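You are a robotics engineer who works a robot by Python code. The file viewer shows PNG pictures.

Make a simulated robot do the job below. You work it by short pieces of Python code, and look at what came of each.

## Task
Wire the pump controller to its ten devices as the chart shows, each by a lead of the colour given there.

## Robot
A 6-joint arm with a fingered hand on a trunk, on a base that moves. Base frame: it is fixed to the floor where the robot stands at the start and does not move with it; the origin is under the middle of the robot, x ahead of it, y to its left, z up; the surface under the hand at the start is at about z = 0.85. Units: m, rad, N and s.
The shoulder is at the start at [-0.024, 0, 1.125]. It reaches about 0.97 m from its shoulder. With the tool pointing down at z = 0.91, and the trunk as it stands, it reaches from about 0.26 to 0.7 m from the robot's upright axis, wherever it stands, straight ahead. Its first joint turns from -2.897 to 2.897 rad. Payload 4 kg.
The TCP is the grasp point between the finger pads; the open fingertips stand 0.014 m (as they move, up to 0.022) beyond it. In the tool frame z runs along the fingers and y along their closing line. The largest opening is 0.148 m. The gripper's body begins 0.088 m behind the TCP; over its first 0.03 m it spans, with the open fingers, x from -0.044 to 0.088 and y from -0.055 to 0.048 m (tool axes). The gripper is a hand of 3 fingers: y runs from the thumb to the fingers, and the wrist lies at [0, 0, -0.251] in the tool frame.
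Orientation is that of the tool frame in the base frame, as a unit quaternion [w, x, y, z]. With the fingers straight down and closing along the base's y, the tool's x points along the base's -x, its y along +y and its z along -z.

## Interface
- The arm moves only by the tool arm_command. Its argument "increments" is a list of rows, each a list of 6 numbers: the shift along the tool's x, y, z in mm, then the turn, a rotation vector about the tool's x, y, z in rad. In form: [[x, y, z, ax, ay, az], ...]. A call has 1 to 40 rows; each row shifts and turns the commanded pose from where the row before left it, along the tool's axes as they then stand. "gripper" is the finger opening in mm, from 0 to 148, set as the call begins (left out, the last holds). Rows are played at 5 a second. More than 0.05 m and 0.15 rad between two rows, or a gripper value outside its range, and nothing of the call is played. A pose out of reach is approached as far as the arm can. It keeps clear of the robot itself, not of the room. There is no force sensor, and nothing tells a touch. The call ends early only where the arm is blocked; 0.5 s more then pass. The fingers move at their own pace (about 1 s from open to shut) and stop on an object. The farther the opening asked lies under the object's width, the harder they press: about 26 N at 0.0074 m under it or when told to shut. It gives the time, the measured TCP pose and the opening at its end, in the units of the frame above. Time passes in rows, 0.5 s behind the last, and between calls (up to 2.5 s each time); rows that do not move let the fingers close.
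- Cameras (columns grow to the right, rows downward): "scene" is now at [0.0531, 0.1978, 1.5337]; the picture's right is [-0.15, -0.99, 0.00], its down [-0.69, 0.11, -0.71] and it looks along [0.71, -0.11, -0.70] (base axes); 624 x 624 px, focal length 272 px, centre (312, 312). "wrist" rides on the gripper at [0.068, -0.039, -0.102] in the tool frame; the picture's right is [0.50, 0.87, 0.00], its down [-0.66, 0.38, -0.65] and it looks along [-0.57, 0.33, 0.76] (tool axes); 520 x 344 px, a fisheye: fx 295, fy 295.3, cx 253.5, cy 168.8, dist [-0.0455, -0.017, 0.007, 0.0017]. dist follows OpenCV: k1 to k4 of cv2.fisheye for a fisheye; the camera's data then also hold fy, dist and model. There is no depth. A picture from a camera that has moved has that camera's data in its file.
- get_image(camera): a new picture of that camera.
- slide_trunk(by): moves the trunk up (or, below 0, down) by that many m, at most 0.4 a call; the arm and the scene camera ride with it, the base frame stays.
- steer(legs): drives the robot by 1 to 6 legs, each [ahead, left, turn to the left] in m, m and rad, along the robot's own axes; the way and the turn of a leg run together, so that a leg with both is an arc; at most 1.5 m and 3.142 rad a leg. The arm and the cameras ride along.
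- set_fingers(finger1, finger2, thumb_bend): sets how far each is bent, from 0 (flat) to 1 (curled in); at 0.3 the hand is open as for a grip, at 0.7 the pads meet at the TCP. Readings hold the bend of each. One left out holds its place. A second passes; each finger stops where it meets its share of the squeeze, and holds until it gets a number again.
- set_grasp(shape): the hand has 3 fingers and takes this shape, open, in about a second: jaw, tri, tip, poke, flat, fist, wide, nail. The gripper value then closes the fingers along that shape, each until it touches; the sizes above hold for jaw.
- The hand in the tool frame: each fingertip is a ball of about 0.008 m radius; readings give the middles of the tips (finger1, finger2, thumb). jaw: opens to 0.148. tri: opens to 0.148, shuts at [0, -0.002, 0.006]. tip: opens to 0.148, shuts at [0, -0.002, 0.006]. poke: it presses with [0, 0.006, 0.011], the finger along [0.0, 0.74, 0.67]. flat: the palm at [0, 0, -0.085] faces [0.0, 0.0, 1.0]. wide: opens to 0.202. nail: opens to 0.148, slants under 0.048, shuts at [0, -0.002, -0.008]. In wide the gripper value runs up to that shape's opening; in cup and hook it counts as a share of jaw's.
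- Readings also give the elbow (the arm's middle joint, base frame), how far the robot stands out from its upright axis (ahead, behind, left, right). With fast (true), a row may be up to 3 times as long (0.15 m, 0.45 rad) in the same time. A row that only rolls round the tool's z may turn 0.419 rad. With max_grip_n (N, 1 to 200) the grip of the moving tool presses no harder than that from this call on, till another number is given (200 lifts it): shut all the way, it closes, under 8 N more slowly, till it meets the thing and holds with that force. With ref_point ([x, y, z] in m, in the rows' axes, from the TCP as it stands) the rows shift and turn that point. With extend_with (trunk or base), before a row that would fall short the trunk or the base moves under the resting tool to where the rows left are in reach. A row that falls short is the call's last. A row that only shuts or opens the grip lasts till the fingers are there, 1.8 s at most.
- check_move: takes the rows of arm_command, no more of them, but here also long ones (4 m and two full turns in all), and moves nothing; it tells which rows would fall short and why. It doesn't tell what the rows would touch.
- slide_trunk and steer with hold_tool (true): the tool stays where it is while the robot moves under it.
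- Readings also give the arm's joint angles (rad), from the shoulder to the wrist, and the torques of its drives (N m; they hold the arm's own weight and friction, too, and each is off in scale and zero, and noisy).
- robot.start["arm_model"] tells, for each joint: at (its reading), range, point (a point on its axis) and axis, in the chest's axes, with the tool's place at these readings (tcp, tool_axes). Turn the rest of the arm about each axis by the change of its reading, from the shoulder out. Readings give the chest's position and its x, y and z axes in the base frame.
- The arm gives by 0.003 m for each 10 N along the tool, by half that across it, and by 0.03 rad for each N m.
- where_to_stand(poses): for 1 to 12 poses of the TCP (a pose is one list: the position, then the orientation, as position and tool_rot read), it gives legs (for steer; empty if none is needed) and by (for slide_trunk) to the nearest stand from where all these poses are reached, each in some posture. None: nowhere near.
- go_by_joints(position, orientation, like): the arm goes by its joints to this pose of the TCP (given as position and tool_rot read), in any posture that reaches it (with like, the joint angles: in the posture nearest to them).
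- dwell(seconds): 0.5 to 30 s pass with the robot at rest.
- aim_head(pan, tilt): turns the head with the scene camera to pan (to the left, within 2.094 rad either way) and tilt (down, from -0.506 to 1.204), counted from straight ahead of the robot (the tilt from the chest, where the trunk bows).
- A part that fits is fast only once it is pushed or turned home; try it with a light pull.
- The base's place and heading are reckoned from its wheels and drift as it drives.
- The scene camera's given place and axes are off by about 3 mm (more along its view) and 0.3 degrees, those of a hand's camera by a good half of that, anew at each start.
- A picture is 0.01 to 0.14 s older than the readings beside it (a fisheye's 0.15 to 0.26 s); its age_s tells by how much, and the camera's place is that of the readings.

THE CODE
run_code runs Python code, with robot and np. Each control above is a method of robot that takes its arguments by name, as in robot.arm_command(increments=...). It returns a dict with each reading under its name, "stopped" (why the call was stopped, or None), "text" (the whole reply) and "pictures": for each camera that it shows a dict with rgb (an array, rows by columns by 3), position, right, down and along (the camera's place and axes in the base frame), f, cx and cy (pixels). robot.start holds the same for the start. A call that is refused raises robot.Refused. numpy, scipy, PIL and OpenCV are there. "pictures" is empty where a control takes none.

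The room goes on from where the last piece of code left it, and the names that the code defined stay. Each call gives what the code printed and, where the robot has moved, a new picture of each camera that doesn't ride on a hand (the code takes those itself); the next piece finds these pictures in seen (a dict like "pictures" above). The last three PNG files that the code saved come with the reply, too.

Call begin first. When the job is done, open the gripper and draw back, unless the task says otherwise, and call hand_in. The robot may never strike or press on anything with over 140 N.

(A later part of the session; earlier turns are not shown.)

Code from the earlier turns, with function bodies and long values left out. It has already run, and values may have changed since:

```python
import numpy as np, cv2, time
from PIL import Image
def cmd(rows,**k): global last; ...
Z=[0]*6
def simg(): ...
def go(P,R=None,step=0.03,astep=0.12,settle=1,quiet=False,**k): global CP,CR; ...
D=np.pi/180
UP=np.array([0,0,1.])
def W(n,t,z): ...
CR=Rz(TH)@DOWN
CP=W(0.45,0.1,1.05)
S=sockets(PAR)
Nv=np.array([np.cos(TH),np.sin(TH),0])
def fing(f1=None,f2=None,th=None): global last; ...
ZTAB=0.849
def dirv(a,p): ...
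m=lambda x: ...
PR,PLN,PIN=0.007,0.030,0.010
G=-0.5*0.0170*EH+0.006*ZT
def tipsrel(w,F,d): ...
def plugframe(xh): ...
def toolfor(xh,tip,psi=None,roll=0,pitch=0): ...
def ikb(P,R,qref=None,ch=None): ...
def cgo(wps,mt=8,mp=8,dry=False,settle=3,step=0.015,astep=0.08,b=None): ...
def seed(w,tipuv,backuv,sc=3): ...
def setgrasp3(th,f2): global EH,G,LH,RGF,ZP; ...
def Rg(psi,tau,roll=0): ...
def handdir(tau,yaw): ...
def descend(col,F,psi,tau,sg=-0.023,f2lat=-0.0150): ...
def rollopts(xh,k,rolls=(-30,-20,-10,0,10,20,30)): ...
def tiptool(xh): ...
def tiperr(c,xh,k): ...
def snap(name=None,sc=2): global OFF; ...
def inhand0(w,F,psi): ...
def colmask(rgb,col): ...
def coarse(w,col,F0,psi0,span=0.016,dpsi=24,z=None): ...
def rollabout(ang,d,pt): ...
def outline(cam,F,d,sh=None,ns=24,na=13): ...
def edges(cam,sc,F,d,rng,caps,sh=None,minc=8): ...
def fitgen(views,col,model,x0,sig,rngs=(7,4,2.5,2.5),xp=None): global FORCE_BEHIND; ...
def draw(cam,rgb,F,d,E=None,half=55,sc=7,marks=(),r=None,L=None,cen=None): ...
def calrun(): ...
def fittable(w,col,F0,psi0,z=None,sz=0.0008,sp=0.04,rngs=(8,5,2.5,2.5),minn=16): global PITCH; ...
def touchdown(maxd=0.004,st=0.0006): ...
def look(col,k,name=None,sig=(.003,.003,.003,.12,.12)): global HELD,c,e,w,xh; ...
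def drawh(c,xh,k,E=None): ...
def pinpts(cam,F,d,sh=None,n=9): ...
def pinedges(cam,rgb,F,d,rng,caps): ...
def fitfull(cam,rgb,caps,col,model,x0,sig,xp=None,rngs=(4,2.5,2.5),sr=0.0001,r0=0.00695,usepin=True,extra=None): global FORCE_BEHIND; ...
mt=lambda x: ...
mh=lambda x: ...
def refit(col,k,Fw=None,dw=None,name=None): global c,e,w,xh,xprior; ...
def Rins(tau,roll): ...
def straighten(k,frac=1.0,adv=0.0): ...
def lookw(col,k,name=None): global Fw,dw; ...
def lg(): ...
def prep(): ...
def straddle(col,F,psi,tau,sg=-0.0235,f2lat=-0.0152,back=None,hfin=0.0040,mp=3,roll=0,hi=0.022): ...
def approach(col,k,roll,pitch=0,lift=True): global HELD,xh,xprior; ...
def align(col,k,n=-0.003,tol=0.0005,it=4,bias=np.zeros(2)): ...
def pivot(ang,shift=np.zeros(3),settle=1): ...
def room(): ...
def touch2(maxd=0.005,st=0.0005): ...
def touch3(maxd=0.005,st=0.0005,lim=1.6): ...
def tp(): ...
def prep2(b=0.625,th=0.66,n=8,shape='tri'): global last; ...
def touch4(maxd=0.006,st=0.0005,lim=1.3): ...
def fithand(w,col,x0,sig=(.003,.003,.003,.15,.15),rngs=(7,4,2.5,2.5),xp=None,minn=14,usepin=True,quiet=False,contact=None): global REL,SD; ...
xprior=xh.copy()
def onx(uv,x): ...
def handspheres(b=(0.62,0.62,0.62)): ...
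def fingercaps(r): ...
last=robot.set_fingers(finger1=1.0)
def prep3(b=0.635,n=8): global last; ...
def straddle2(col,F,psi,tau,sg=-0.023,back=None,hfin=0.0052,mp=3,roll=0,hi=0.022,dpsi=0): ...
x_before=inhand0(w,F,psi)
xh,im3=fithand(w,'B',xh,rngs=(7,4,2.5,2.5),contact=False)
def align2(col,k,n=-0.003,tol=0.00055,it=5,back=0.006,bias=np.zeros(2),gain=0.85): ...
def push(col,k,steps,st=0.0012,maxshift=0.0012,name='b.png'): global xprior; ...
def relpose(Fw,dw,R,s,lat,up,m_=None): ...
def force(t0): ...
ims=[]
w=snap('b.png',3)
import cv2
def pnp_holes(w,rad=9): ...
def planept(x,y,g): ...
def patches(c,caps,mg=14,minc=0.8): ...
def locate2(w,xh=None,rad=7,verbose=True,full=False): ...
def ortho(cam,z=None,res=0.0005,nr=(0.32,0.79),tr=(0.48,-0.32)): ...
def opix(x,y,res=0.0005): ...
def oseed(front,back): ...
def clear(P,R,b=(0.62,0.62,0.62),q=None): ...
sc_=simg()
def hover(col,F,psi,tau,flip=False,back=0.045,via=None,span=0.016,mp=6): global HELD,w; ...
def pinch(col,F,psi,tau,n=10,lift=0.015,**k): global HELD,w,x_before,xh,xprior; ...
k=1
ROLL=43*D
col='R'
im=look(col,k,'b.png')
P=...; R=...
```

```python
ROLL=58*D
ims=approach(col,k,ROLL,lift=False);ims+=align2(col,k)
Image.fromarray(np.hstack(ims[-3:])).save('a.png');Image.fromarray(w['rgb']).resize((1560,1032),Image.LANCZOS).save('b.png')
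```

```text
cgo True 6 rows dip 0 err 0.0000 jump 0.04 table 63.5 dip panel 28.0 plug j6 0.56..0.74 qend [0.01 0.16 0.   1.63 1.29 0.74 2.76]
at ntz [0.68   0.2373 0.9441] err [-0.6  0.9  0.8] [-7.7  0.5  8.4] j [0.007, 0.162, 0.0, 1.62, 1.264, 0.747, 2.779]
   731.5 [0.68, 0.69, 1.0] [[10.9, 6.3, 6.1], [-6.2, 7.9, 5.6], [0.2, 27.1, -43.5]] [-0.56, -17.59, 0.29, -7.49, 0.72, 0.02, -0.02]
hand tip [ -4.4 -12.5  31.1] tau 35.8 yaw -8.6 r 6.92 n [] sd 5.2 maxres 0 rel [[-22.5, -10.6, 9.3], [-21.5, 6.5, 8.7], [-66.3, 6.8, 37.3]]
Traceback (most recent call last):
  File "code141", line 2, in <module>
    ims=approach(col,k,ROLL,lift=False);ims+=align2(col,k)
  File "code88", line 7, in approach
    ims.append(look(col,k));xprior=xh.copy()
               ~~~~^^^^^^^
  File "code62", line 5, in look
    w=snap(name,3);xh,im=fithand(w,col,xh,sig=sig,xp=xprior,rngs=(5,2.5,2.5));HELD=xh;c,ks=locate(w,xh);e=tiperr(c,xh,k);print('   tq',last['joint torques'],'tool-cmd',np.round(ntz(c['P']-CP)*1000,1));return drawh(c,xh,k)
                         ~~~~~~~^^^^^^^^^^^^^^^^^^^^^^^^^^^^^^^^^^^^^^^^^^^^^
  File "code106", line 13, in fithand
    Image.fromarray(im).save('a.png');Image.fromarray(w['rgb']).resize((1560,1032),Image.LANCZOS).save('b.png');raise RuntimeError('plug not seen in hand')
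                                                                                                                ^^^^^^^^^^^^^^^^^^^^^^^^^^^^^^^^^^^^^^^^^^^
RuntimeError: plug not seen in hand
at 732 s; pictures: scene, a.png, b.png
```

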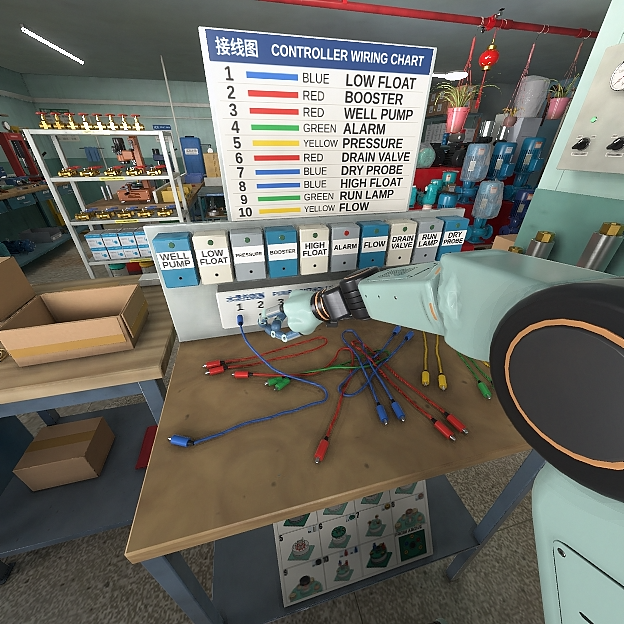

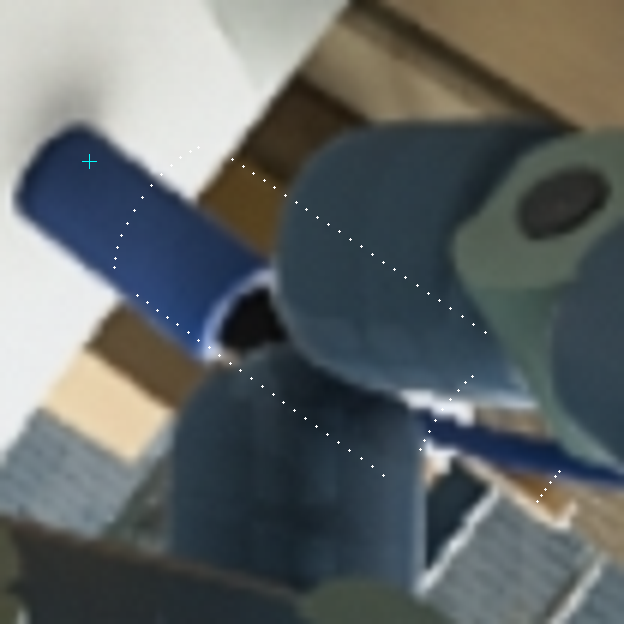

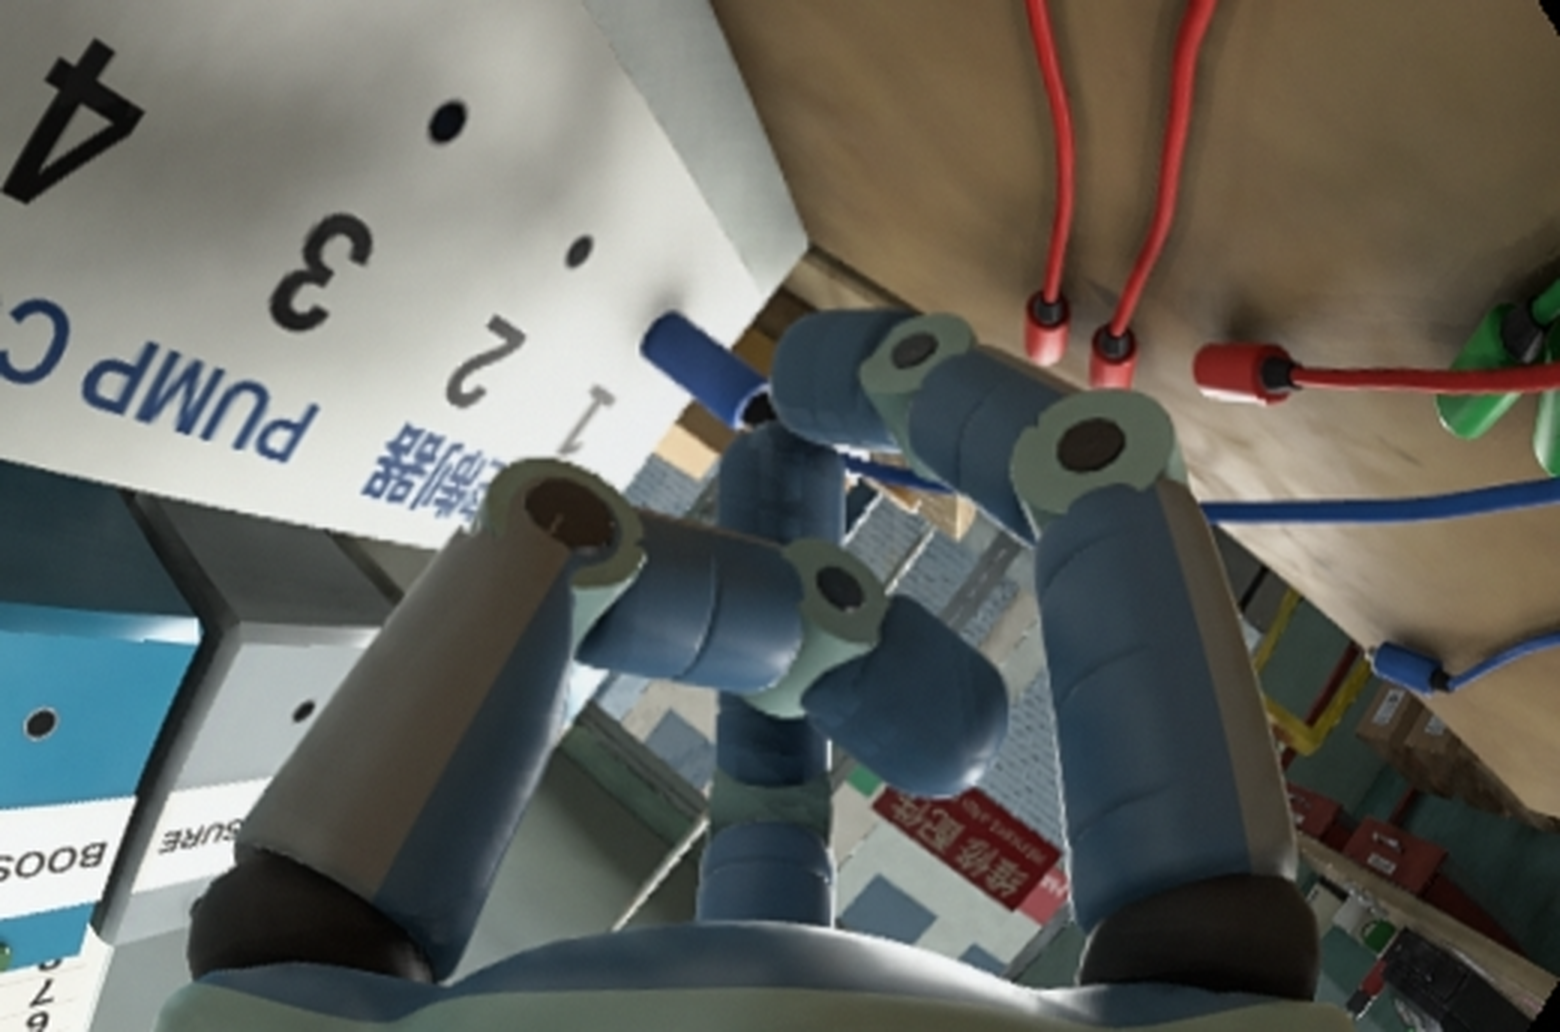

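```python
HELD=None
def topview(name='a.png'):
    global sc_
    sc_=simg();ortho(sc_).save(name)
fing(0.635,0.635,None);cmd([Z],max_grip_n=8)
go(CP-0.06*Nv+0.03*UP,step=0.02,settle=0,quiet=True)
R=Rg(100*D,15*D);cgo([(W(0.56,0.20,1.0),R)],step=0.02,astep=0.1,settle=2)
topview();w=snap('b.png',3)
```

```text
bend [0.63, 0.63, 1.0] gap 0.0383 tips [[18.0, 9.6, 5.9], [-17.4, 9.9, 6.8], [-0.5, 26.7, -41.0]] 
cgo True 22 rows dip 0 err 0.0000 jump 0.08 table 90.8 dip panel 72.0 cam j6 0.75..1.58 qend [-0.13  0.19  0.    1.08  0.23  1.58  1.73]
at ntz [0.5596 0.2003 1.0016] err [-0.5  0.2  1.6] [-4.2  0.5  3.3] j [-0.134, 0.19, 0.0, 1.082, 0.223, 1.588, 1.728]
at 740 s; pictures: scene, a.png, b.png
```

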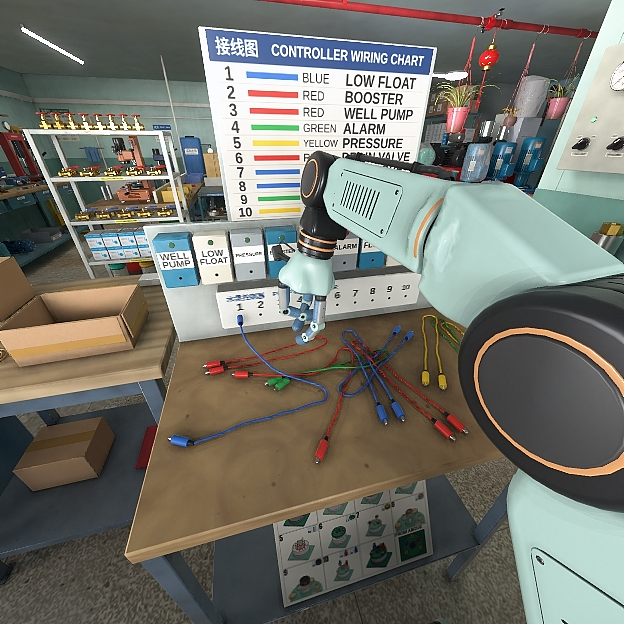

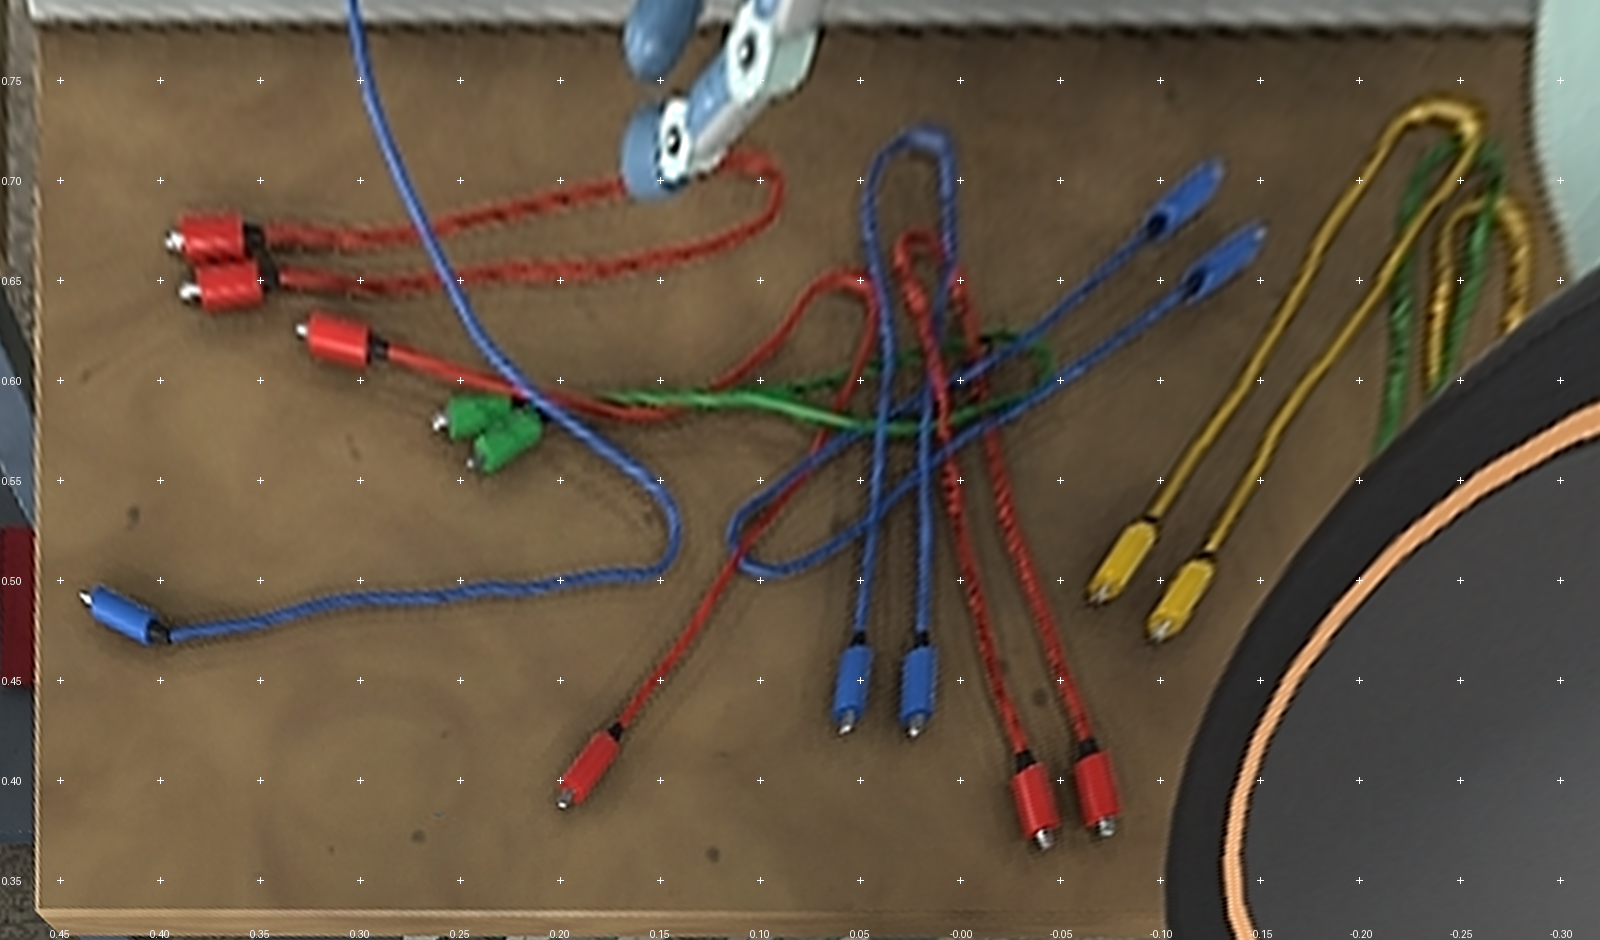

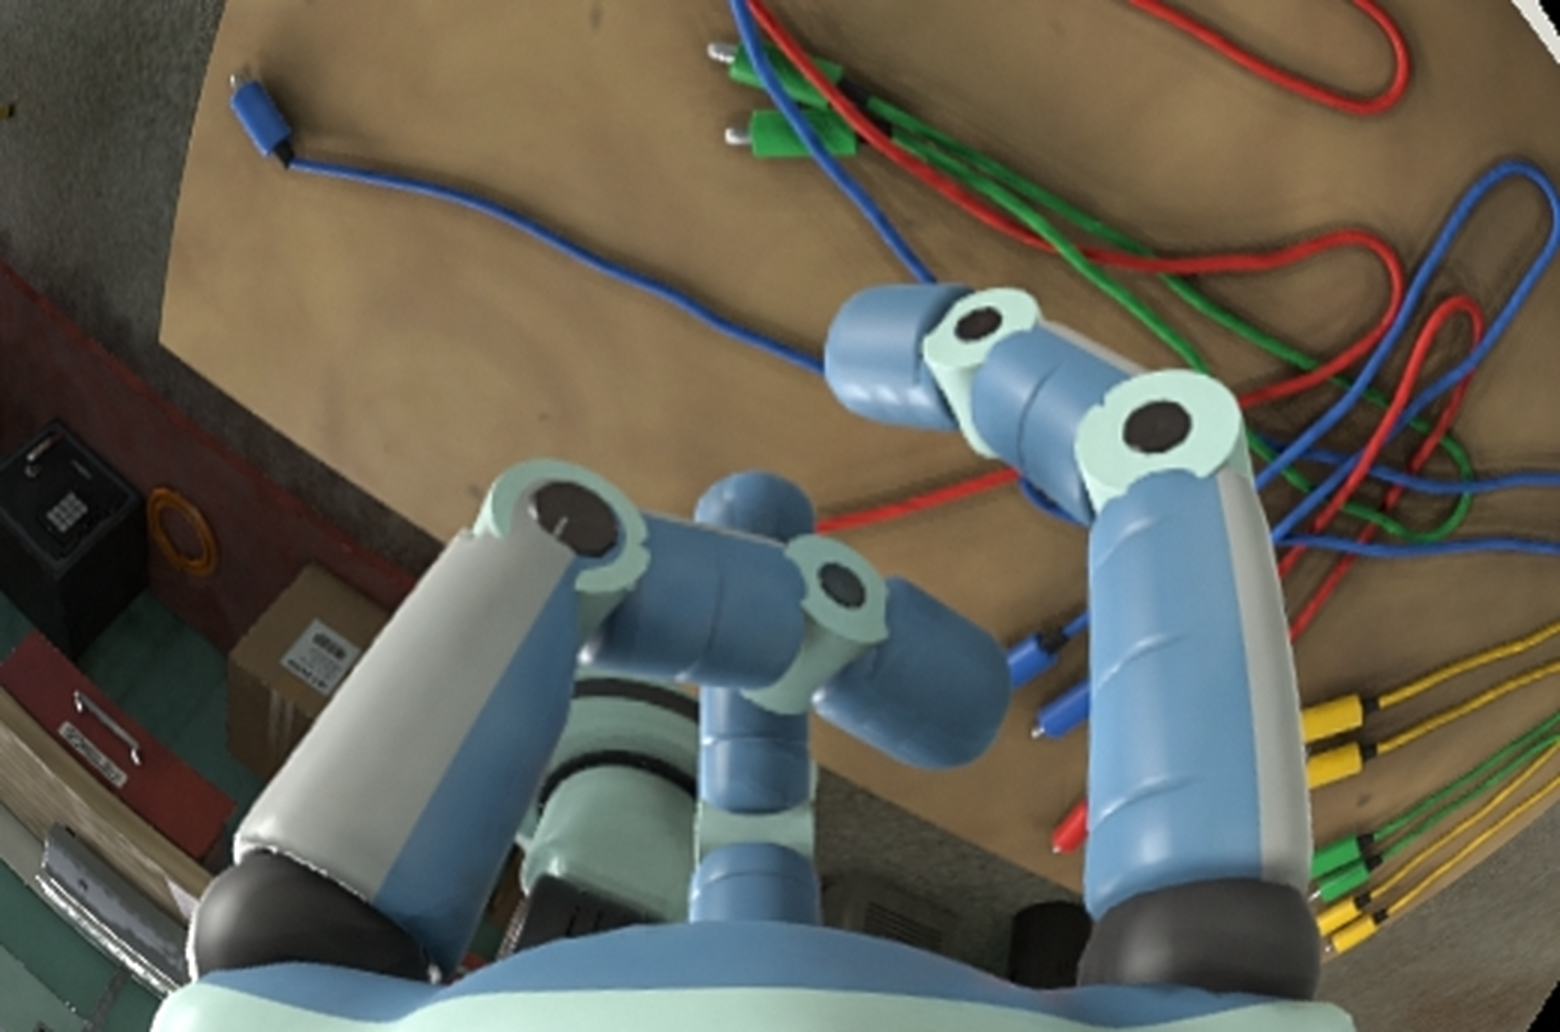

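```python
F,psi=oseed((567,786),(608,733))
F,psi=hover('R',F,psi,12*D,via=[(W(0.47,0.2,0.97),Rg(130*D,12*D))])
F,psi=pinch('R',F,psi,12*D)
def watch(n=3,dt=3):
    global w,xh
    for i in range(n):
        robot.dwell(seconds=dt);cmd([Z]);w=snap();xh,im=fithand(w,col,xh,xp=xprior,rngs=(5,2.5,2.5))
    return im
im=watch()
```

```text
cgo True 11 rows dip 0 err 0.0000 jump 0.08 table 35.6 tip panel 94.6 cam j6 1.37..1.57 qend [-0.26 -0.05  0.    1.71  0.1   1.37  0.89]
at ntz [0.4209 0.2044 0.904 ] err [-0.8 -1.6  1.7] [-1.9  0.5  2. ] j [-0.262, -0.052, 0.0, 1.712, 0.103, 1.374, 0.888]
coarse 0.99 moved 4.0 mm
fit ntz [0.395  0.1952 0.855 ] psi 155.0 pitch -1.4 {0: (47, 0.12), 1: (13, 0.0), 2: (9, 0.28), 4: (6, 0.17)}
cgo True 3 rows dip 0 err 0.0000 jump 0.03 table 19.0 tip panel 210.5 wrist j6 1.32..1.35 qend [-0.22 -0.08  0.    1.8   0.11  1.32  0.82]
at ntz [0.4052 0.1836 0.8881] err [-1.6 -2.5  2.4] [-2.6  0.1  1.7] j [-0.213, -0.091, 0.0, 1.805, 0.108, 1.326, 0.812]
fit ntz [0.395  0.1952 0.8548] psi 155.3 pitch -1.2 {0: (38, 0.19), 1: (13, 0.02), 2: (3, 0.49), 4: (3, 0.35)}
tips rel plug (along,left,up) f1,f2,th [[-24.1, -16.2, 17.6], [-23.5, 19.3, 17.5], [-52.0, 2.3, 58.5]]
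fit ntz [0.3955 0.1945 0.8552] psi 156.1 pitch -2.3 {0: (39, 0.16), 1: (13, -0.06), 2: (6, 0.12), 4: (6, 0.15)}
tips rel plug (along,left,up) f1,f2,th [[-24.3, -18.2, 9.4], [-23.5, 17.3, 9.4], [-52.1, 0.4, 50.4]]
fit ntz [0.3949 0.195  0.8548] psi 155.9 pitch -2.2 {0: (40, 0.14), 1: (13, -0.04), 2: (7, 0.1), 4: (6, 0.17)}
tips rel plug (along,left,up) f1,f2,th [[-24.4, -17.6, 5.5], [-23.7, 17.9, 5.5], [-52.3, 0.9, 46.5]]
tq [-1.33, -12.9, 0.1, -7.13, 0.29, 0.11, 0.03] j [-0.215, -0.07, 0.0, 1.836, 0.106, 1.278, 0.799]
bend [0.65, 0.65, 1.0] gap 0.0365 tips [[15.0, 9.1, 6.3], [-15.3, 8.8, 5.2], [-0.3, 29.3, -39.2]] 
  down 0.5 dtq [-0.27 -0.48  0.07] dz -1.3 [0 0 0]
  down 1.0 dtq [ 0.38 -0.21 -0.02] dz -0.7 [0 0 0]
  down 1.5 dtq [ 0.26 -0.32  0.04] dz -1.4 [0 0 0]
  down 2.0 dtq [ 0.28  0.09 -0.11] dz -1.4 [0 1 0]
  down 2.5 dtq [ 1.09  0.81 -0.03] dz -1.7 [0 1 0]
fit ntz [0.3937 0.1933 0.8547] psi 157.5 pitch -1.7 {0: (37, 0.19), 1: (13, -0.01), 2: (6, 0.18), 4: (6, 0.16)}
tips rel plug (along,left,up) f1,f2,th [[-23.8, -15.0, 4.5], [-23.1, 14.5, 4.7], [-52.5, 1.2, 44.8]]
bend [0.66, 0.66, 1.0] gap 0.0382 tips [[12.0, 8.0, 7.9], [-13.4, 6.6, 8.1], [-0.3, 29.3, -39.2]] 
hand tip [  1.7 -23.1  19.6] tau 14.1 yaw 3.7 r 6.89 n [35, 13, 4, 6, 9] sd 0.6 maxres 0.8 rel [[-22.9, -11.3, 5.9], [-23.7, 13.7, 2.2], [-54.4, -3.0, 44.8]]
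   754.6 [0.67, 0.65, 1.0] [[10.9, 7.3, 5.9], [-14.1, 7.4, 9.7], [0.6, 27.8, -39.4]] [-0.95, -12.01, 0.31, -7.24, 0.28, 0.2, -0.01]
hand tip [  1.8 -23.1  19.5] tau 14.0 yaw 3.8 r 6.89 n [35, 13, 4, 6, 9] sd 0.6 maxres 0.84 rel [[-22.9, -11.3, 5.8], [-23.7, 13.7, 2.1], [-54.3, -3.1, 44.8]]
hand tip [  1.7 -23.1  19.5] tau 14.1 yaw 3.7 r 6.89 n [35, 13, 4, 6, 9] sd 0.6 maxres 0.79 rel [[-22.9, -11.3, 5.8], [-23.7, 13.7, 2.1], [-54.4, -3.0, 44.8]]
hand tip [  1.7 -23.1  19.6] tau 14.1 yaw 3.8 r 6.89 n [35, 13, 4, 6, 9] sd 0.6 maxres 0.81 rel [[-22.9, -11.3, 5.8], [-23.7, 13.7, 2.1], [-54.4, -3.1, 44.8]]
at 765 s; pictures: scene, b.png, a.png
```

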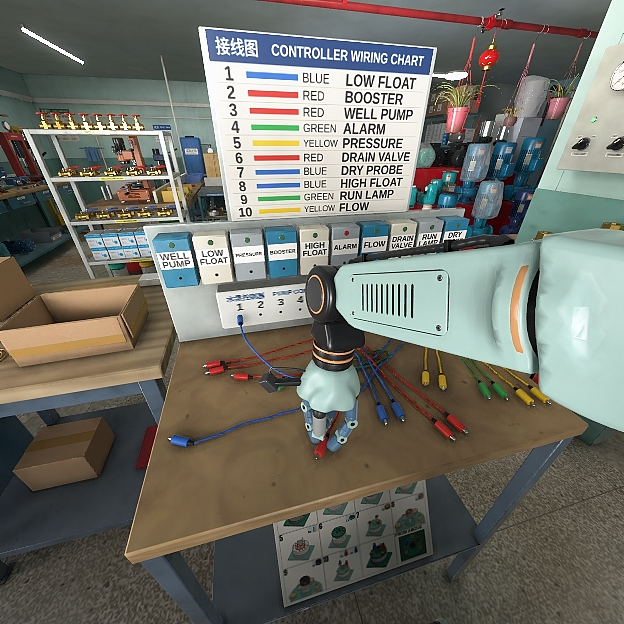

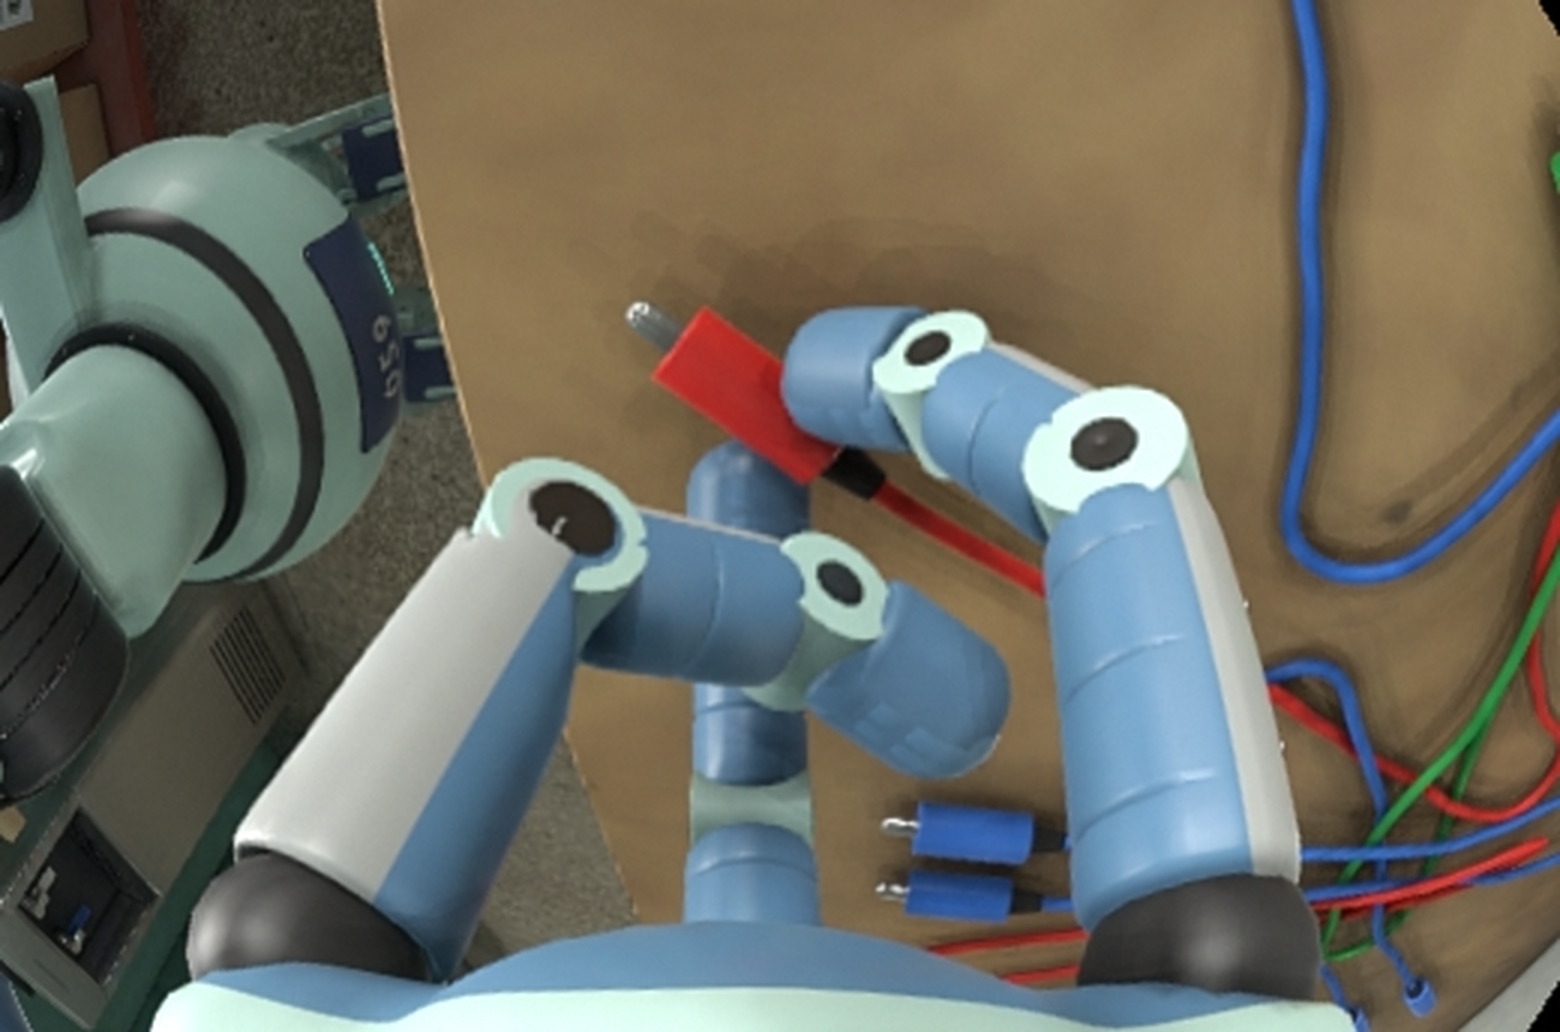

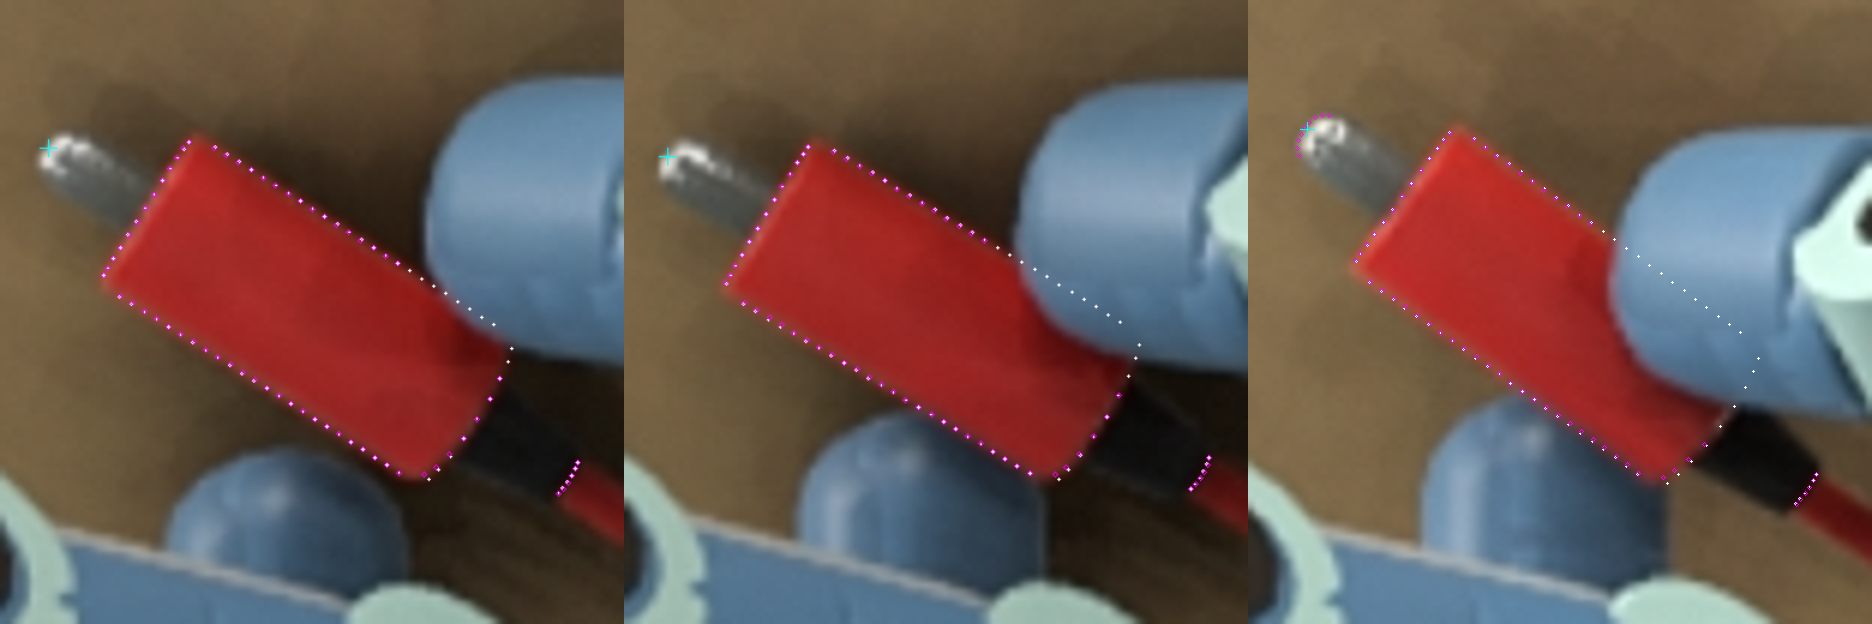

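```python
go(CP-0.009*UP,step=0.004,settle=2,quiet=True)
for n in(10,7,5,7,10):
    cmd([Z]*5,max_grip_n=n);w=snap();print(n);xh,im=fithand(w,col,xh,xp=xprior,rngs=(5,2.5,2.5));lg()
```

```text
10
hand tip [  1.9 -23.1  19.8] tau 14.6 yaw 4.1 r 6.89 n [35, 13, 5, 6, 9] sd 0.5 maxres 0.42 rel [[-22.9, -11.4, 5.8], [-23.8, 13.6, 2.1], [-54.8, -3.4, 44.5]]
   766.8 [0.67, 0.65, 1.0] [[10.9, 7.3, 5.9], [-14.1, 7.4, 9.7], [0.6, 27.8, -39.4]] [-0.9, -12.55, 0.29, -7.22, 0.23, 0.14, 0.0]
7
hand tip [  0.3 -23.5  21. ] tau 15.3 yaw 0.7 r 6.84 n [26, 13, 4, 6, 9] sd 0.6 maxres 0.67 rel [[-22.4, -12.3, 6.2], [-22.2, 11.9, 3.6], [-55.2, -0.5, 44.2]]
   768.1 [0.66, 0.65, 1.0] [[12.2, 5.6, 6.6], [-12.0, 5.8, 9.2], [0.0, 27.0, -38.7]] [-1.24, -12.65, 0.38, -7.09, 0.29, 0.12, 0.03]
5
hand tip [  2.  -23.3  21.1] tau 15.6 yaw 1.8 r 6.85 n [31, 13, 5, 6, 9] sd 0.5 maxres 0.61 rel [[-23.4, -13.3, 5.5], [-22.7, 13.6, 5.1], [-56.4, -0.0, 42.5]]
   769.1 [0.66, 0.66, 1.0] [[14.3, 7.2, 7.0], [-12.6, 5.8, 7.8], [0.0, 28.6, -37.4]] [-1.04, -12.39, 0.4, -7.09, 0.27, 0.15, 0.0]
7
hand tip [  3.4 -23.   21.5] tau 15.9 yaw 2.9 r 6.87 n [34, 13, 5, 6, 9] sd 0.5 maxres 0.43 rel [[-23.2, -12.5, 5.7], [-23.0, 14.4, 5.3], [-56.6, 0.4, 44.2]]
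   770.4 [0.65, 0.66, 1.0] [[14.3, 7.2, 7.0], [-12.6, 5.8, 7.8], [-0.3, 28.1, -39.1]] [-0.86, -12.69, 0.31, -7.21, 0.26, 0.18, 0.03]
10
hand tip [  5.2 -22.7  22. ] tau 16.5 yaw 5.0 r 6.88 n [30, 13, 4, 6, 9] sd 0.6 maxres 0.64 rel [[-22.6, -12.5, 6.2], [-22.5, 13.7, 4.1], [-57.1, -0.3, 44.2]]
   771.4 [0.65, 0.66, 1.0] [[14.9, 7.0, 6.8], [-11.2, 5.3, 9.4], [-0.3, 28.1, -39.1]] [-1.05, -12.72, 0.38, -7.03, 0.28, 0.14, 0.02]
at 771 s; pictures: scene
```

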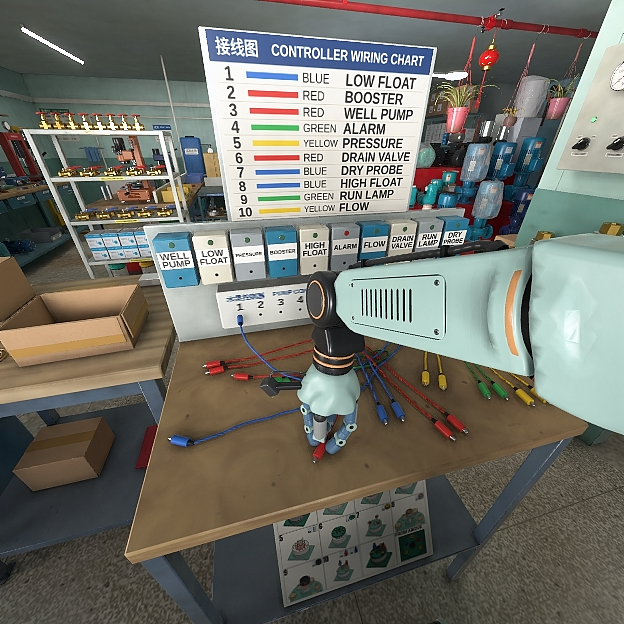

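```python
def putdown(col,extra=0.0003):
    "lower the held plug on to the table, open, rise"
    global w,xh,HELD
    w=snap();xh,im=fithand(w,col,xh,xp=xprior,rngs=(5,2.5,2.5),quiet=True)
    F=w['P']+w['R']@xh[:3];d=w['R']@handdir(xh[3],xh[4]);zl=min(F[2],(F-0.03*d)[2])
    go(CP-(zl-ZTAB-PR+extra)*UP,step=0.004,settle=2,quiet=True);cmd([Z],max_grip_n=8);fing(0.635,0.635,None);HELD=None
    go(CP+0.016*UP,step=0.006,settle=2,quiet=True);w=snap();F,psi=coarse(w,col,F,np.arctan2(d[1],d[0]));F,psi,im=fittable(w,col,F,psi);return F,psi
def pinch(col,F,psi,tau,n=10,lift=0.015,rise=0.0008,sg=-0.024,lim=1.8,**k):
    global w,xh,x_before,HELD,xprior
    F,psi,o,ims=straddle2(col,F,psi,tau,sg=sg,**k)
    fing(0.65,0.65,None);cmd([Z]);r=touch4(lim=lim)
    go(CP+rise*UP,settle=1,quiet=True,max_grip_n=n)
    w=snap();F,psi,im=fittable(w,col,F,psi,rngs=(5,2.5,2.5));tipsrel(w,F,dirv(psi,0));ims.append(im)
    x_before=inhand0(w,F,psi);fing(0.68,0.68,None);cmd([Z]*2);lg()
    go(CP+0.003*UP,step=0.001,settle=0,quiet=True);go(CP+(lift-0.003)*UP,step=0.004,settle=2,quiet=True);w=snap('b.png',3)
    xh,im=fithand(w,col,x_before,xp=x_before);ims.append(im);HELD=xh;xprior=xh.copy();lg();print('depth %.1f'%(REL[:2,2].mean()*1000),'h0 %.1f'%hoff(xh))
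    h=max(i.shape[0] for i in ims);Image.fromarray(np.hstack([cv2.resize(i,(h*i.shape[1]//i.shape[0],h)) for i in ims[-3:]])).save('a.png')
    return F,psi
def hoff(xh): return 1000*((np.array([0,0.0072,0.006])-xh[:3])@plugframe(xh)[:,2])
F,psi=putdown('R')
F,psi=pinch('R',F,psi,42*D,n=8,rise=-0.0005)
```

```text
bend [0.63, 0.63, 1.0] gap 0.0365 tips [[17.9, 9.4, 5.9], [-17.0, 10.0, 8.9], [0.0, 28.5, -37.9]] 
coarse 0.82 moved 1.8 mm
fit ntz [0.3962 0.1993 0.8549] psi 149.2 pitch 1.0 {0: (39, 0.11), 1: (8, 0.03)}
cgo True 7 rows dip 0 err 0.0000 jump 0.07 table 18.4 tip panel 133.5 wrist j6 1.37..1.69 qend [0.01 0.16 0.   1.62 0.47 1.69 0.64]
at ntz [0.411  0.1845 0.8906] err [-0.2 -1.   2.7] [0.5 1.7 2.5] j [0.016, 0.159, 0.0, 1.616, 0.464, 1.703, 0.641]
fit ntz [0.3964 0.2003 0.8565] psi 149.7 pitch -0.2 {0: (28, 0.07), 1: (13, -0.08), 3: (5, 0.13), 4: (6, 0.17)}
tips rel plug (along,left,up) f1,f2,th [[-24.3, -15.8, 17.5], [-25.0, 19.9, 17.0], [-68.5, 1.7, 38.1]]
fit ntz [0.3959 0.1999 0.8558] psi 149.8 pitch 0.1 {0: (32, 0.15), 1: (13, -0.06), 3: (9, 0.07), 4: (6, 0.1)}
tips rel plug (along,left,up) f1,f2,th [[-23.8, -18.1, 9.4], [-24.8, 17.6, 8.9], [-68.1, -0.8, 30.0]]
fit ntz [0.3955 0.2004 0.8558] psi 149.4 pitch 0.1 {0: (33, 0.16), 1: (13, -0.06), 3: (9, 0.09), 4: (6, 0.19)}
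tips rel plug (along,left,up) f1,f2,th [[-22.8, -17.8, 5.7], [-24.1, 17.9, 5.2], [-67.3, -0.8, 26.2]]
tq [-0.89, -17.13, 0.23, -6.41, 0.51, 0.58, 0.01] j [0.007, 0.176, 0.0, 1.644, 0.457, 1.662, 0.62]
bend [0.65, 0.65, 1.0] gap 0.0368 tips [[15.1, 8.7, 6.0], [-14.7, 9.4, 6.8], [0.5, 28.6, -39.0]] 
  down 0.5 dtq [-0.29  0.42 -0.1 ] dz -1.6 [0 0 0]
  down 1.0 dtq [-0.19  0.47 -0.1 ] dz -1.7 [0 0 0]
  down 1.5 dtq [-0.38  0.08 -0.01] dz -2.1 [0 0 0]
  down 2.0 dtq [-0.42  0.22 -0.05] dz -2.1 [0 0 0]
  down 2.5 dtq [ 0.16  0.24 -0.13] dz -2.8 [0 0 0]
  down 3.0 dtq [-0.12  0.12 -0.03] dz -2.8 [0 1 0]
  down 3.5 dtq [ 0.23  0.69 -0.31] dz -3.6 [1 1 0]
  down 4.0 dtq [ 1.01  1.59 -0.27] dz -4.8 [1 1 0]
fit ntz [0.3944 0.1992 0.8554] psi 150.6 pitch 0.4 {0: (32, 0.11), 1: (13, -0.01), 3: (9, 0.13), 4: (5, 0.1)}
tips rel plug (along,left,up) f1,f2,th [[-23.1, -14.4, 3.3], [-22.4, 14.1, 3.1], [-68.9, -0.8, 22.5]]
bend [0.66, 0.66, 1.0] gap 0.0377 tips [[11.9, 5.7, 7.2], [-14.1, 6.7, 7.7], [-0.8, 28.2, -39.4]] 
   789.3 [0.66, 0.66, 1.0] [[11.9, 5.7, 7.2], [-13.6, 6.1, 6.7], [-0.8, 28.2, -39.4]] [-1.2, -14.66, 0.29, -5.09, 0.21, 0.12, 0.01]
hand tip [ -0.3 -13.9  32.6] tau 41.9 yaw 2.7 r 6.88 n [24, 13, 9, 6, 9] sd 0.5 maxres 0.09 rel [[-21.7, -14.1, 5.0], [-23.7, 13.1, 4.4], [-70.0, -4.2, 24.9]]
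   791.7 [0.66, 0.64, 1.0] [[12.3, 6.3, 7.7], [-15.0, 7.3, 7.7], [0.1, 28.6, -39.0]] [-0.76, -15.9, 0.65, -6.41, 0.57, 0.65, 0.0]
depth 4.7 h0 5.7
at 792 s; pictures: scene, b.png, a.png
```

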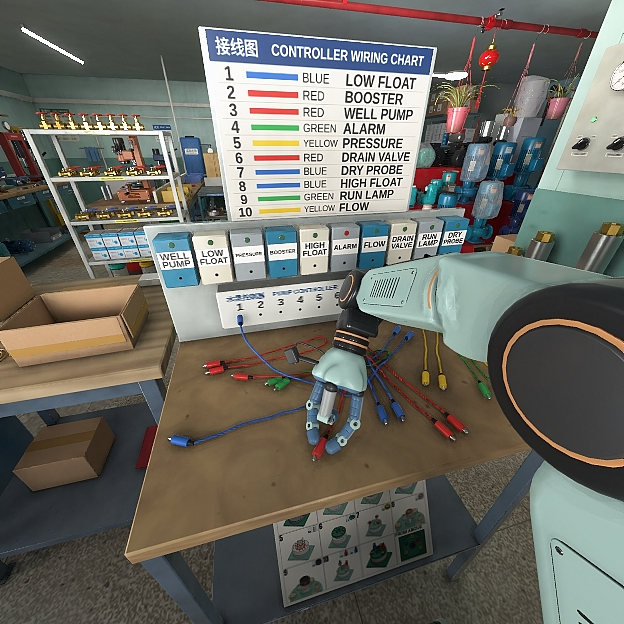

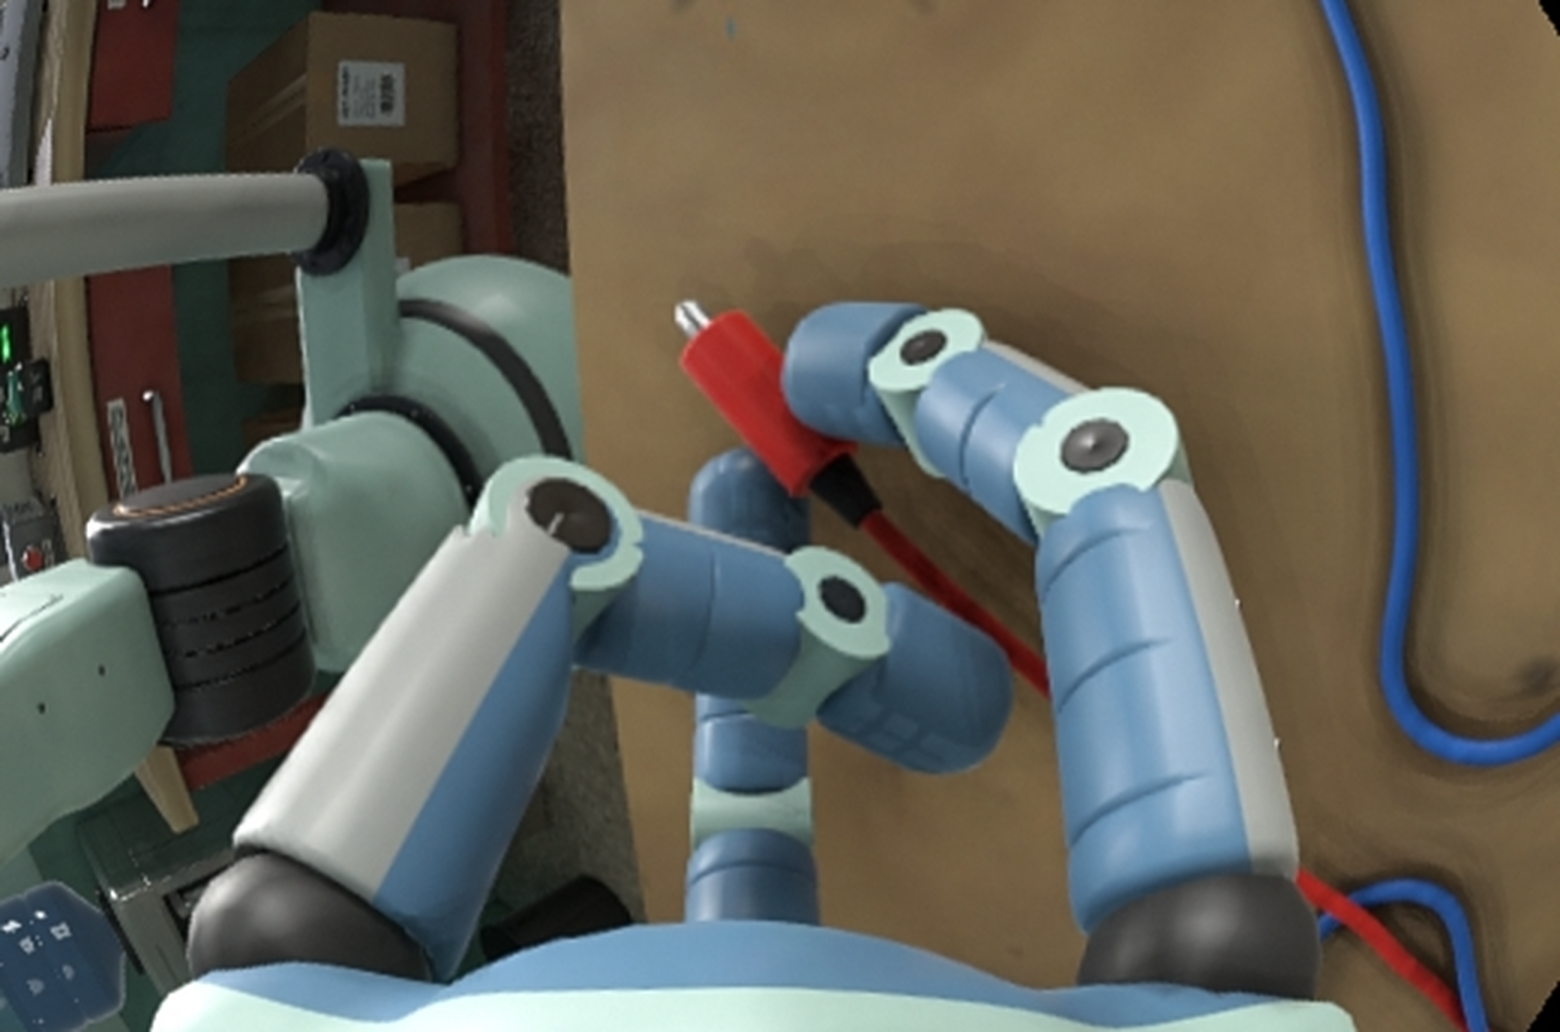

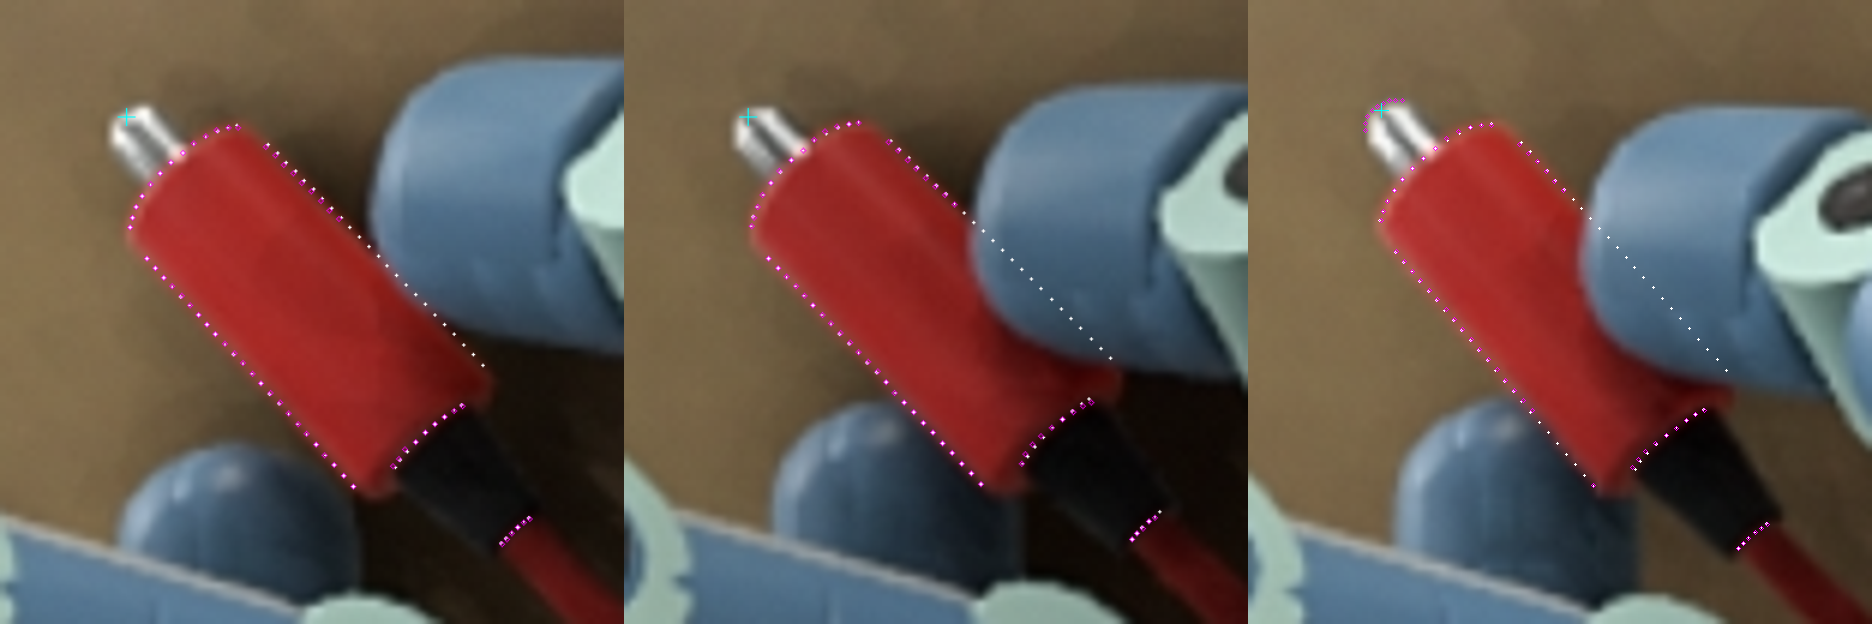

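```python
def plugw():
    return CP+CR@xh[:3],CR@handdir(xh[3],xh[4])
def chk(name=None):
    global w,xh,HELD,xprior
    w=snap(name,3);xh,im=fithand(w,col,xh,xp=xprior,rngs=(6,4,2.5,2.5));HELD=xh;xprior=xh.copy();print('   h0 %.1f'%hoff(xh),tp()[:2]);return im
def turn(ang,pt=None,shift=np.zeros(3),astep=0.06,step=0.01):
    pt=CP+CR@G if pt is None else pt;P,R=rollabout(ang,UP,pt);cgo([(P+shift,R)],mt=2,mp=6,settle=2,step=step,astep=astep)
for i in range(2):
    turn(-30*D,shift=W(0.012,0.01,0));chk()
F,psi=putdown('R');topview()
```

```text
cgo True 9 rows dip 0 err 0.0000 jump 0.04 table 8.5 plug panel 138.4 wrist j6 1.43..1.65 qend [0.1  0.03 0.   1.84 0.69 1.43 0.9 ]
at ntz [0.4227 0.1968 0.8823] err [-1.9 -1.6  2.1] [-7.2 -2.1  1.5] j [0.103, 0.023, 0.0, 1.843, 0.684, 1.428, 0.904]
hand tip [ -1.4 -14.2  32.5] tau 40.7 yaw 1.1 r 6.96 n [25, 13, 9, 6, 9] sd 0.5 maxres 0.15 rel [[-22.1, -14.3, 5.5], [-24.6, 13.1, 4.3], [-69.7, -3.1, 26.3]]
   h0 6.2 [[12.3, 6.3, 7.7], [-15.2, 8.5, 7.3]]
cgo True 9 rows dip 0 err 0.0000 jump 0.04 table 8.7 plug panel 199.9 wrist j6 1.08..1.39 qend [ 0.11 -0.15  0.    2.08  0.89  1.08  1.19]
at ntz [0.4363 0.2084 0.8815] err [-1.7 -0.   1.3] [-4.7 -3.3  8.5] j [0.112, -0.15, 0.0, 2.077, 0.878, 1.093, 1.183]
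hand tip [ -3.  -14.   32.6] tau 40.8 yaw -1.8 r 6.99 n [25, 13, 9, 6, 9] sd 0.6 maxres 0.5 rel [[-22.7, -14.4, 5.6], [-23.8, 13.2, 4.5], [-69.7, -0.7, 26.4]]
   h0 6.3 [[12.3, 6.3, 7.7], [-15.2, 8.5, 7.3]]
bend [0.63, 0.63, 1.0] gap 0.0367 tips [[17.8, 10.2, 5.3], [-18.2, 10.7, 6.0], [0.1, 28.6, -39.0]] 
coarse 0.87 moved 15.3 mm
fit ntz [0.4237 0.2361 0.8563] psi 121.5 pitch 0.7 {0: (40, -0.0), 1: (13, -0.05), 3: (4, -0.03), 4: (2, -0.02)}
at 801 s; pictures: scene, a.png
```

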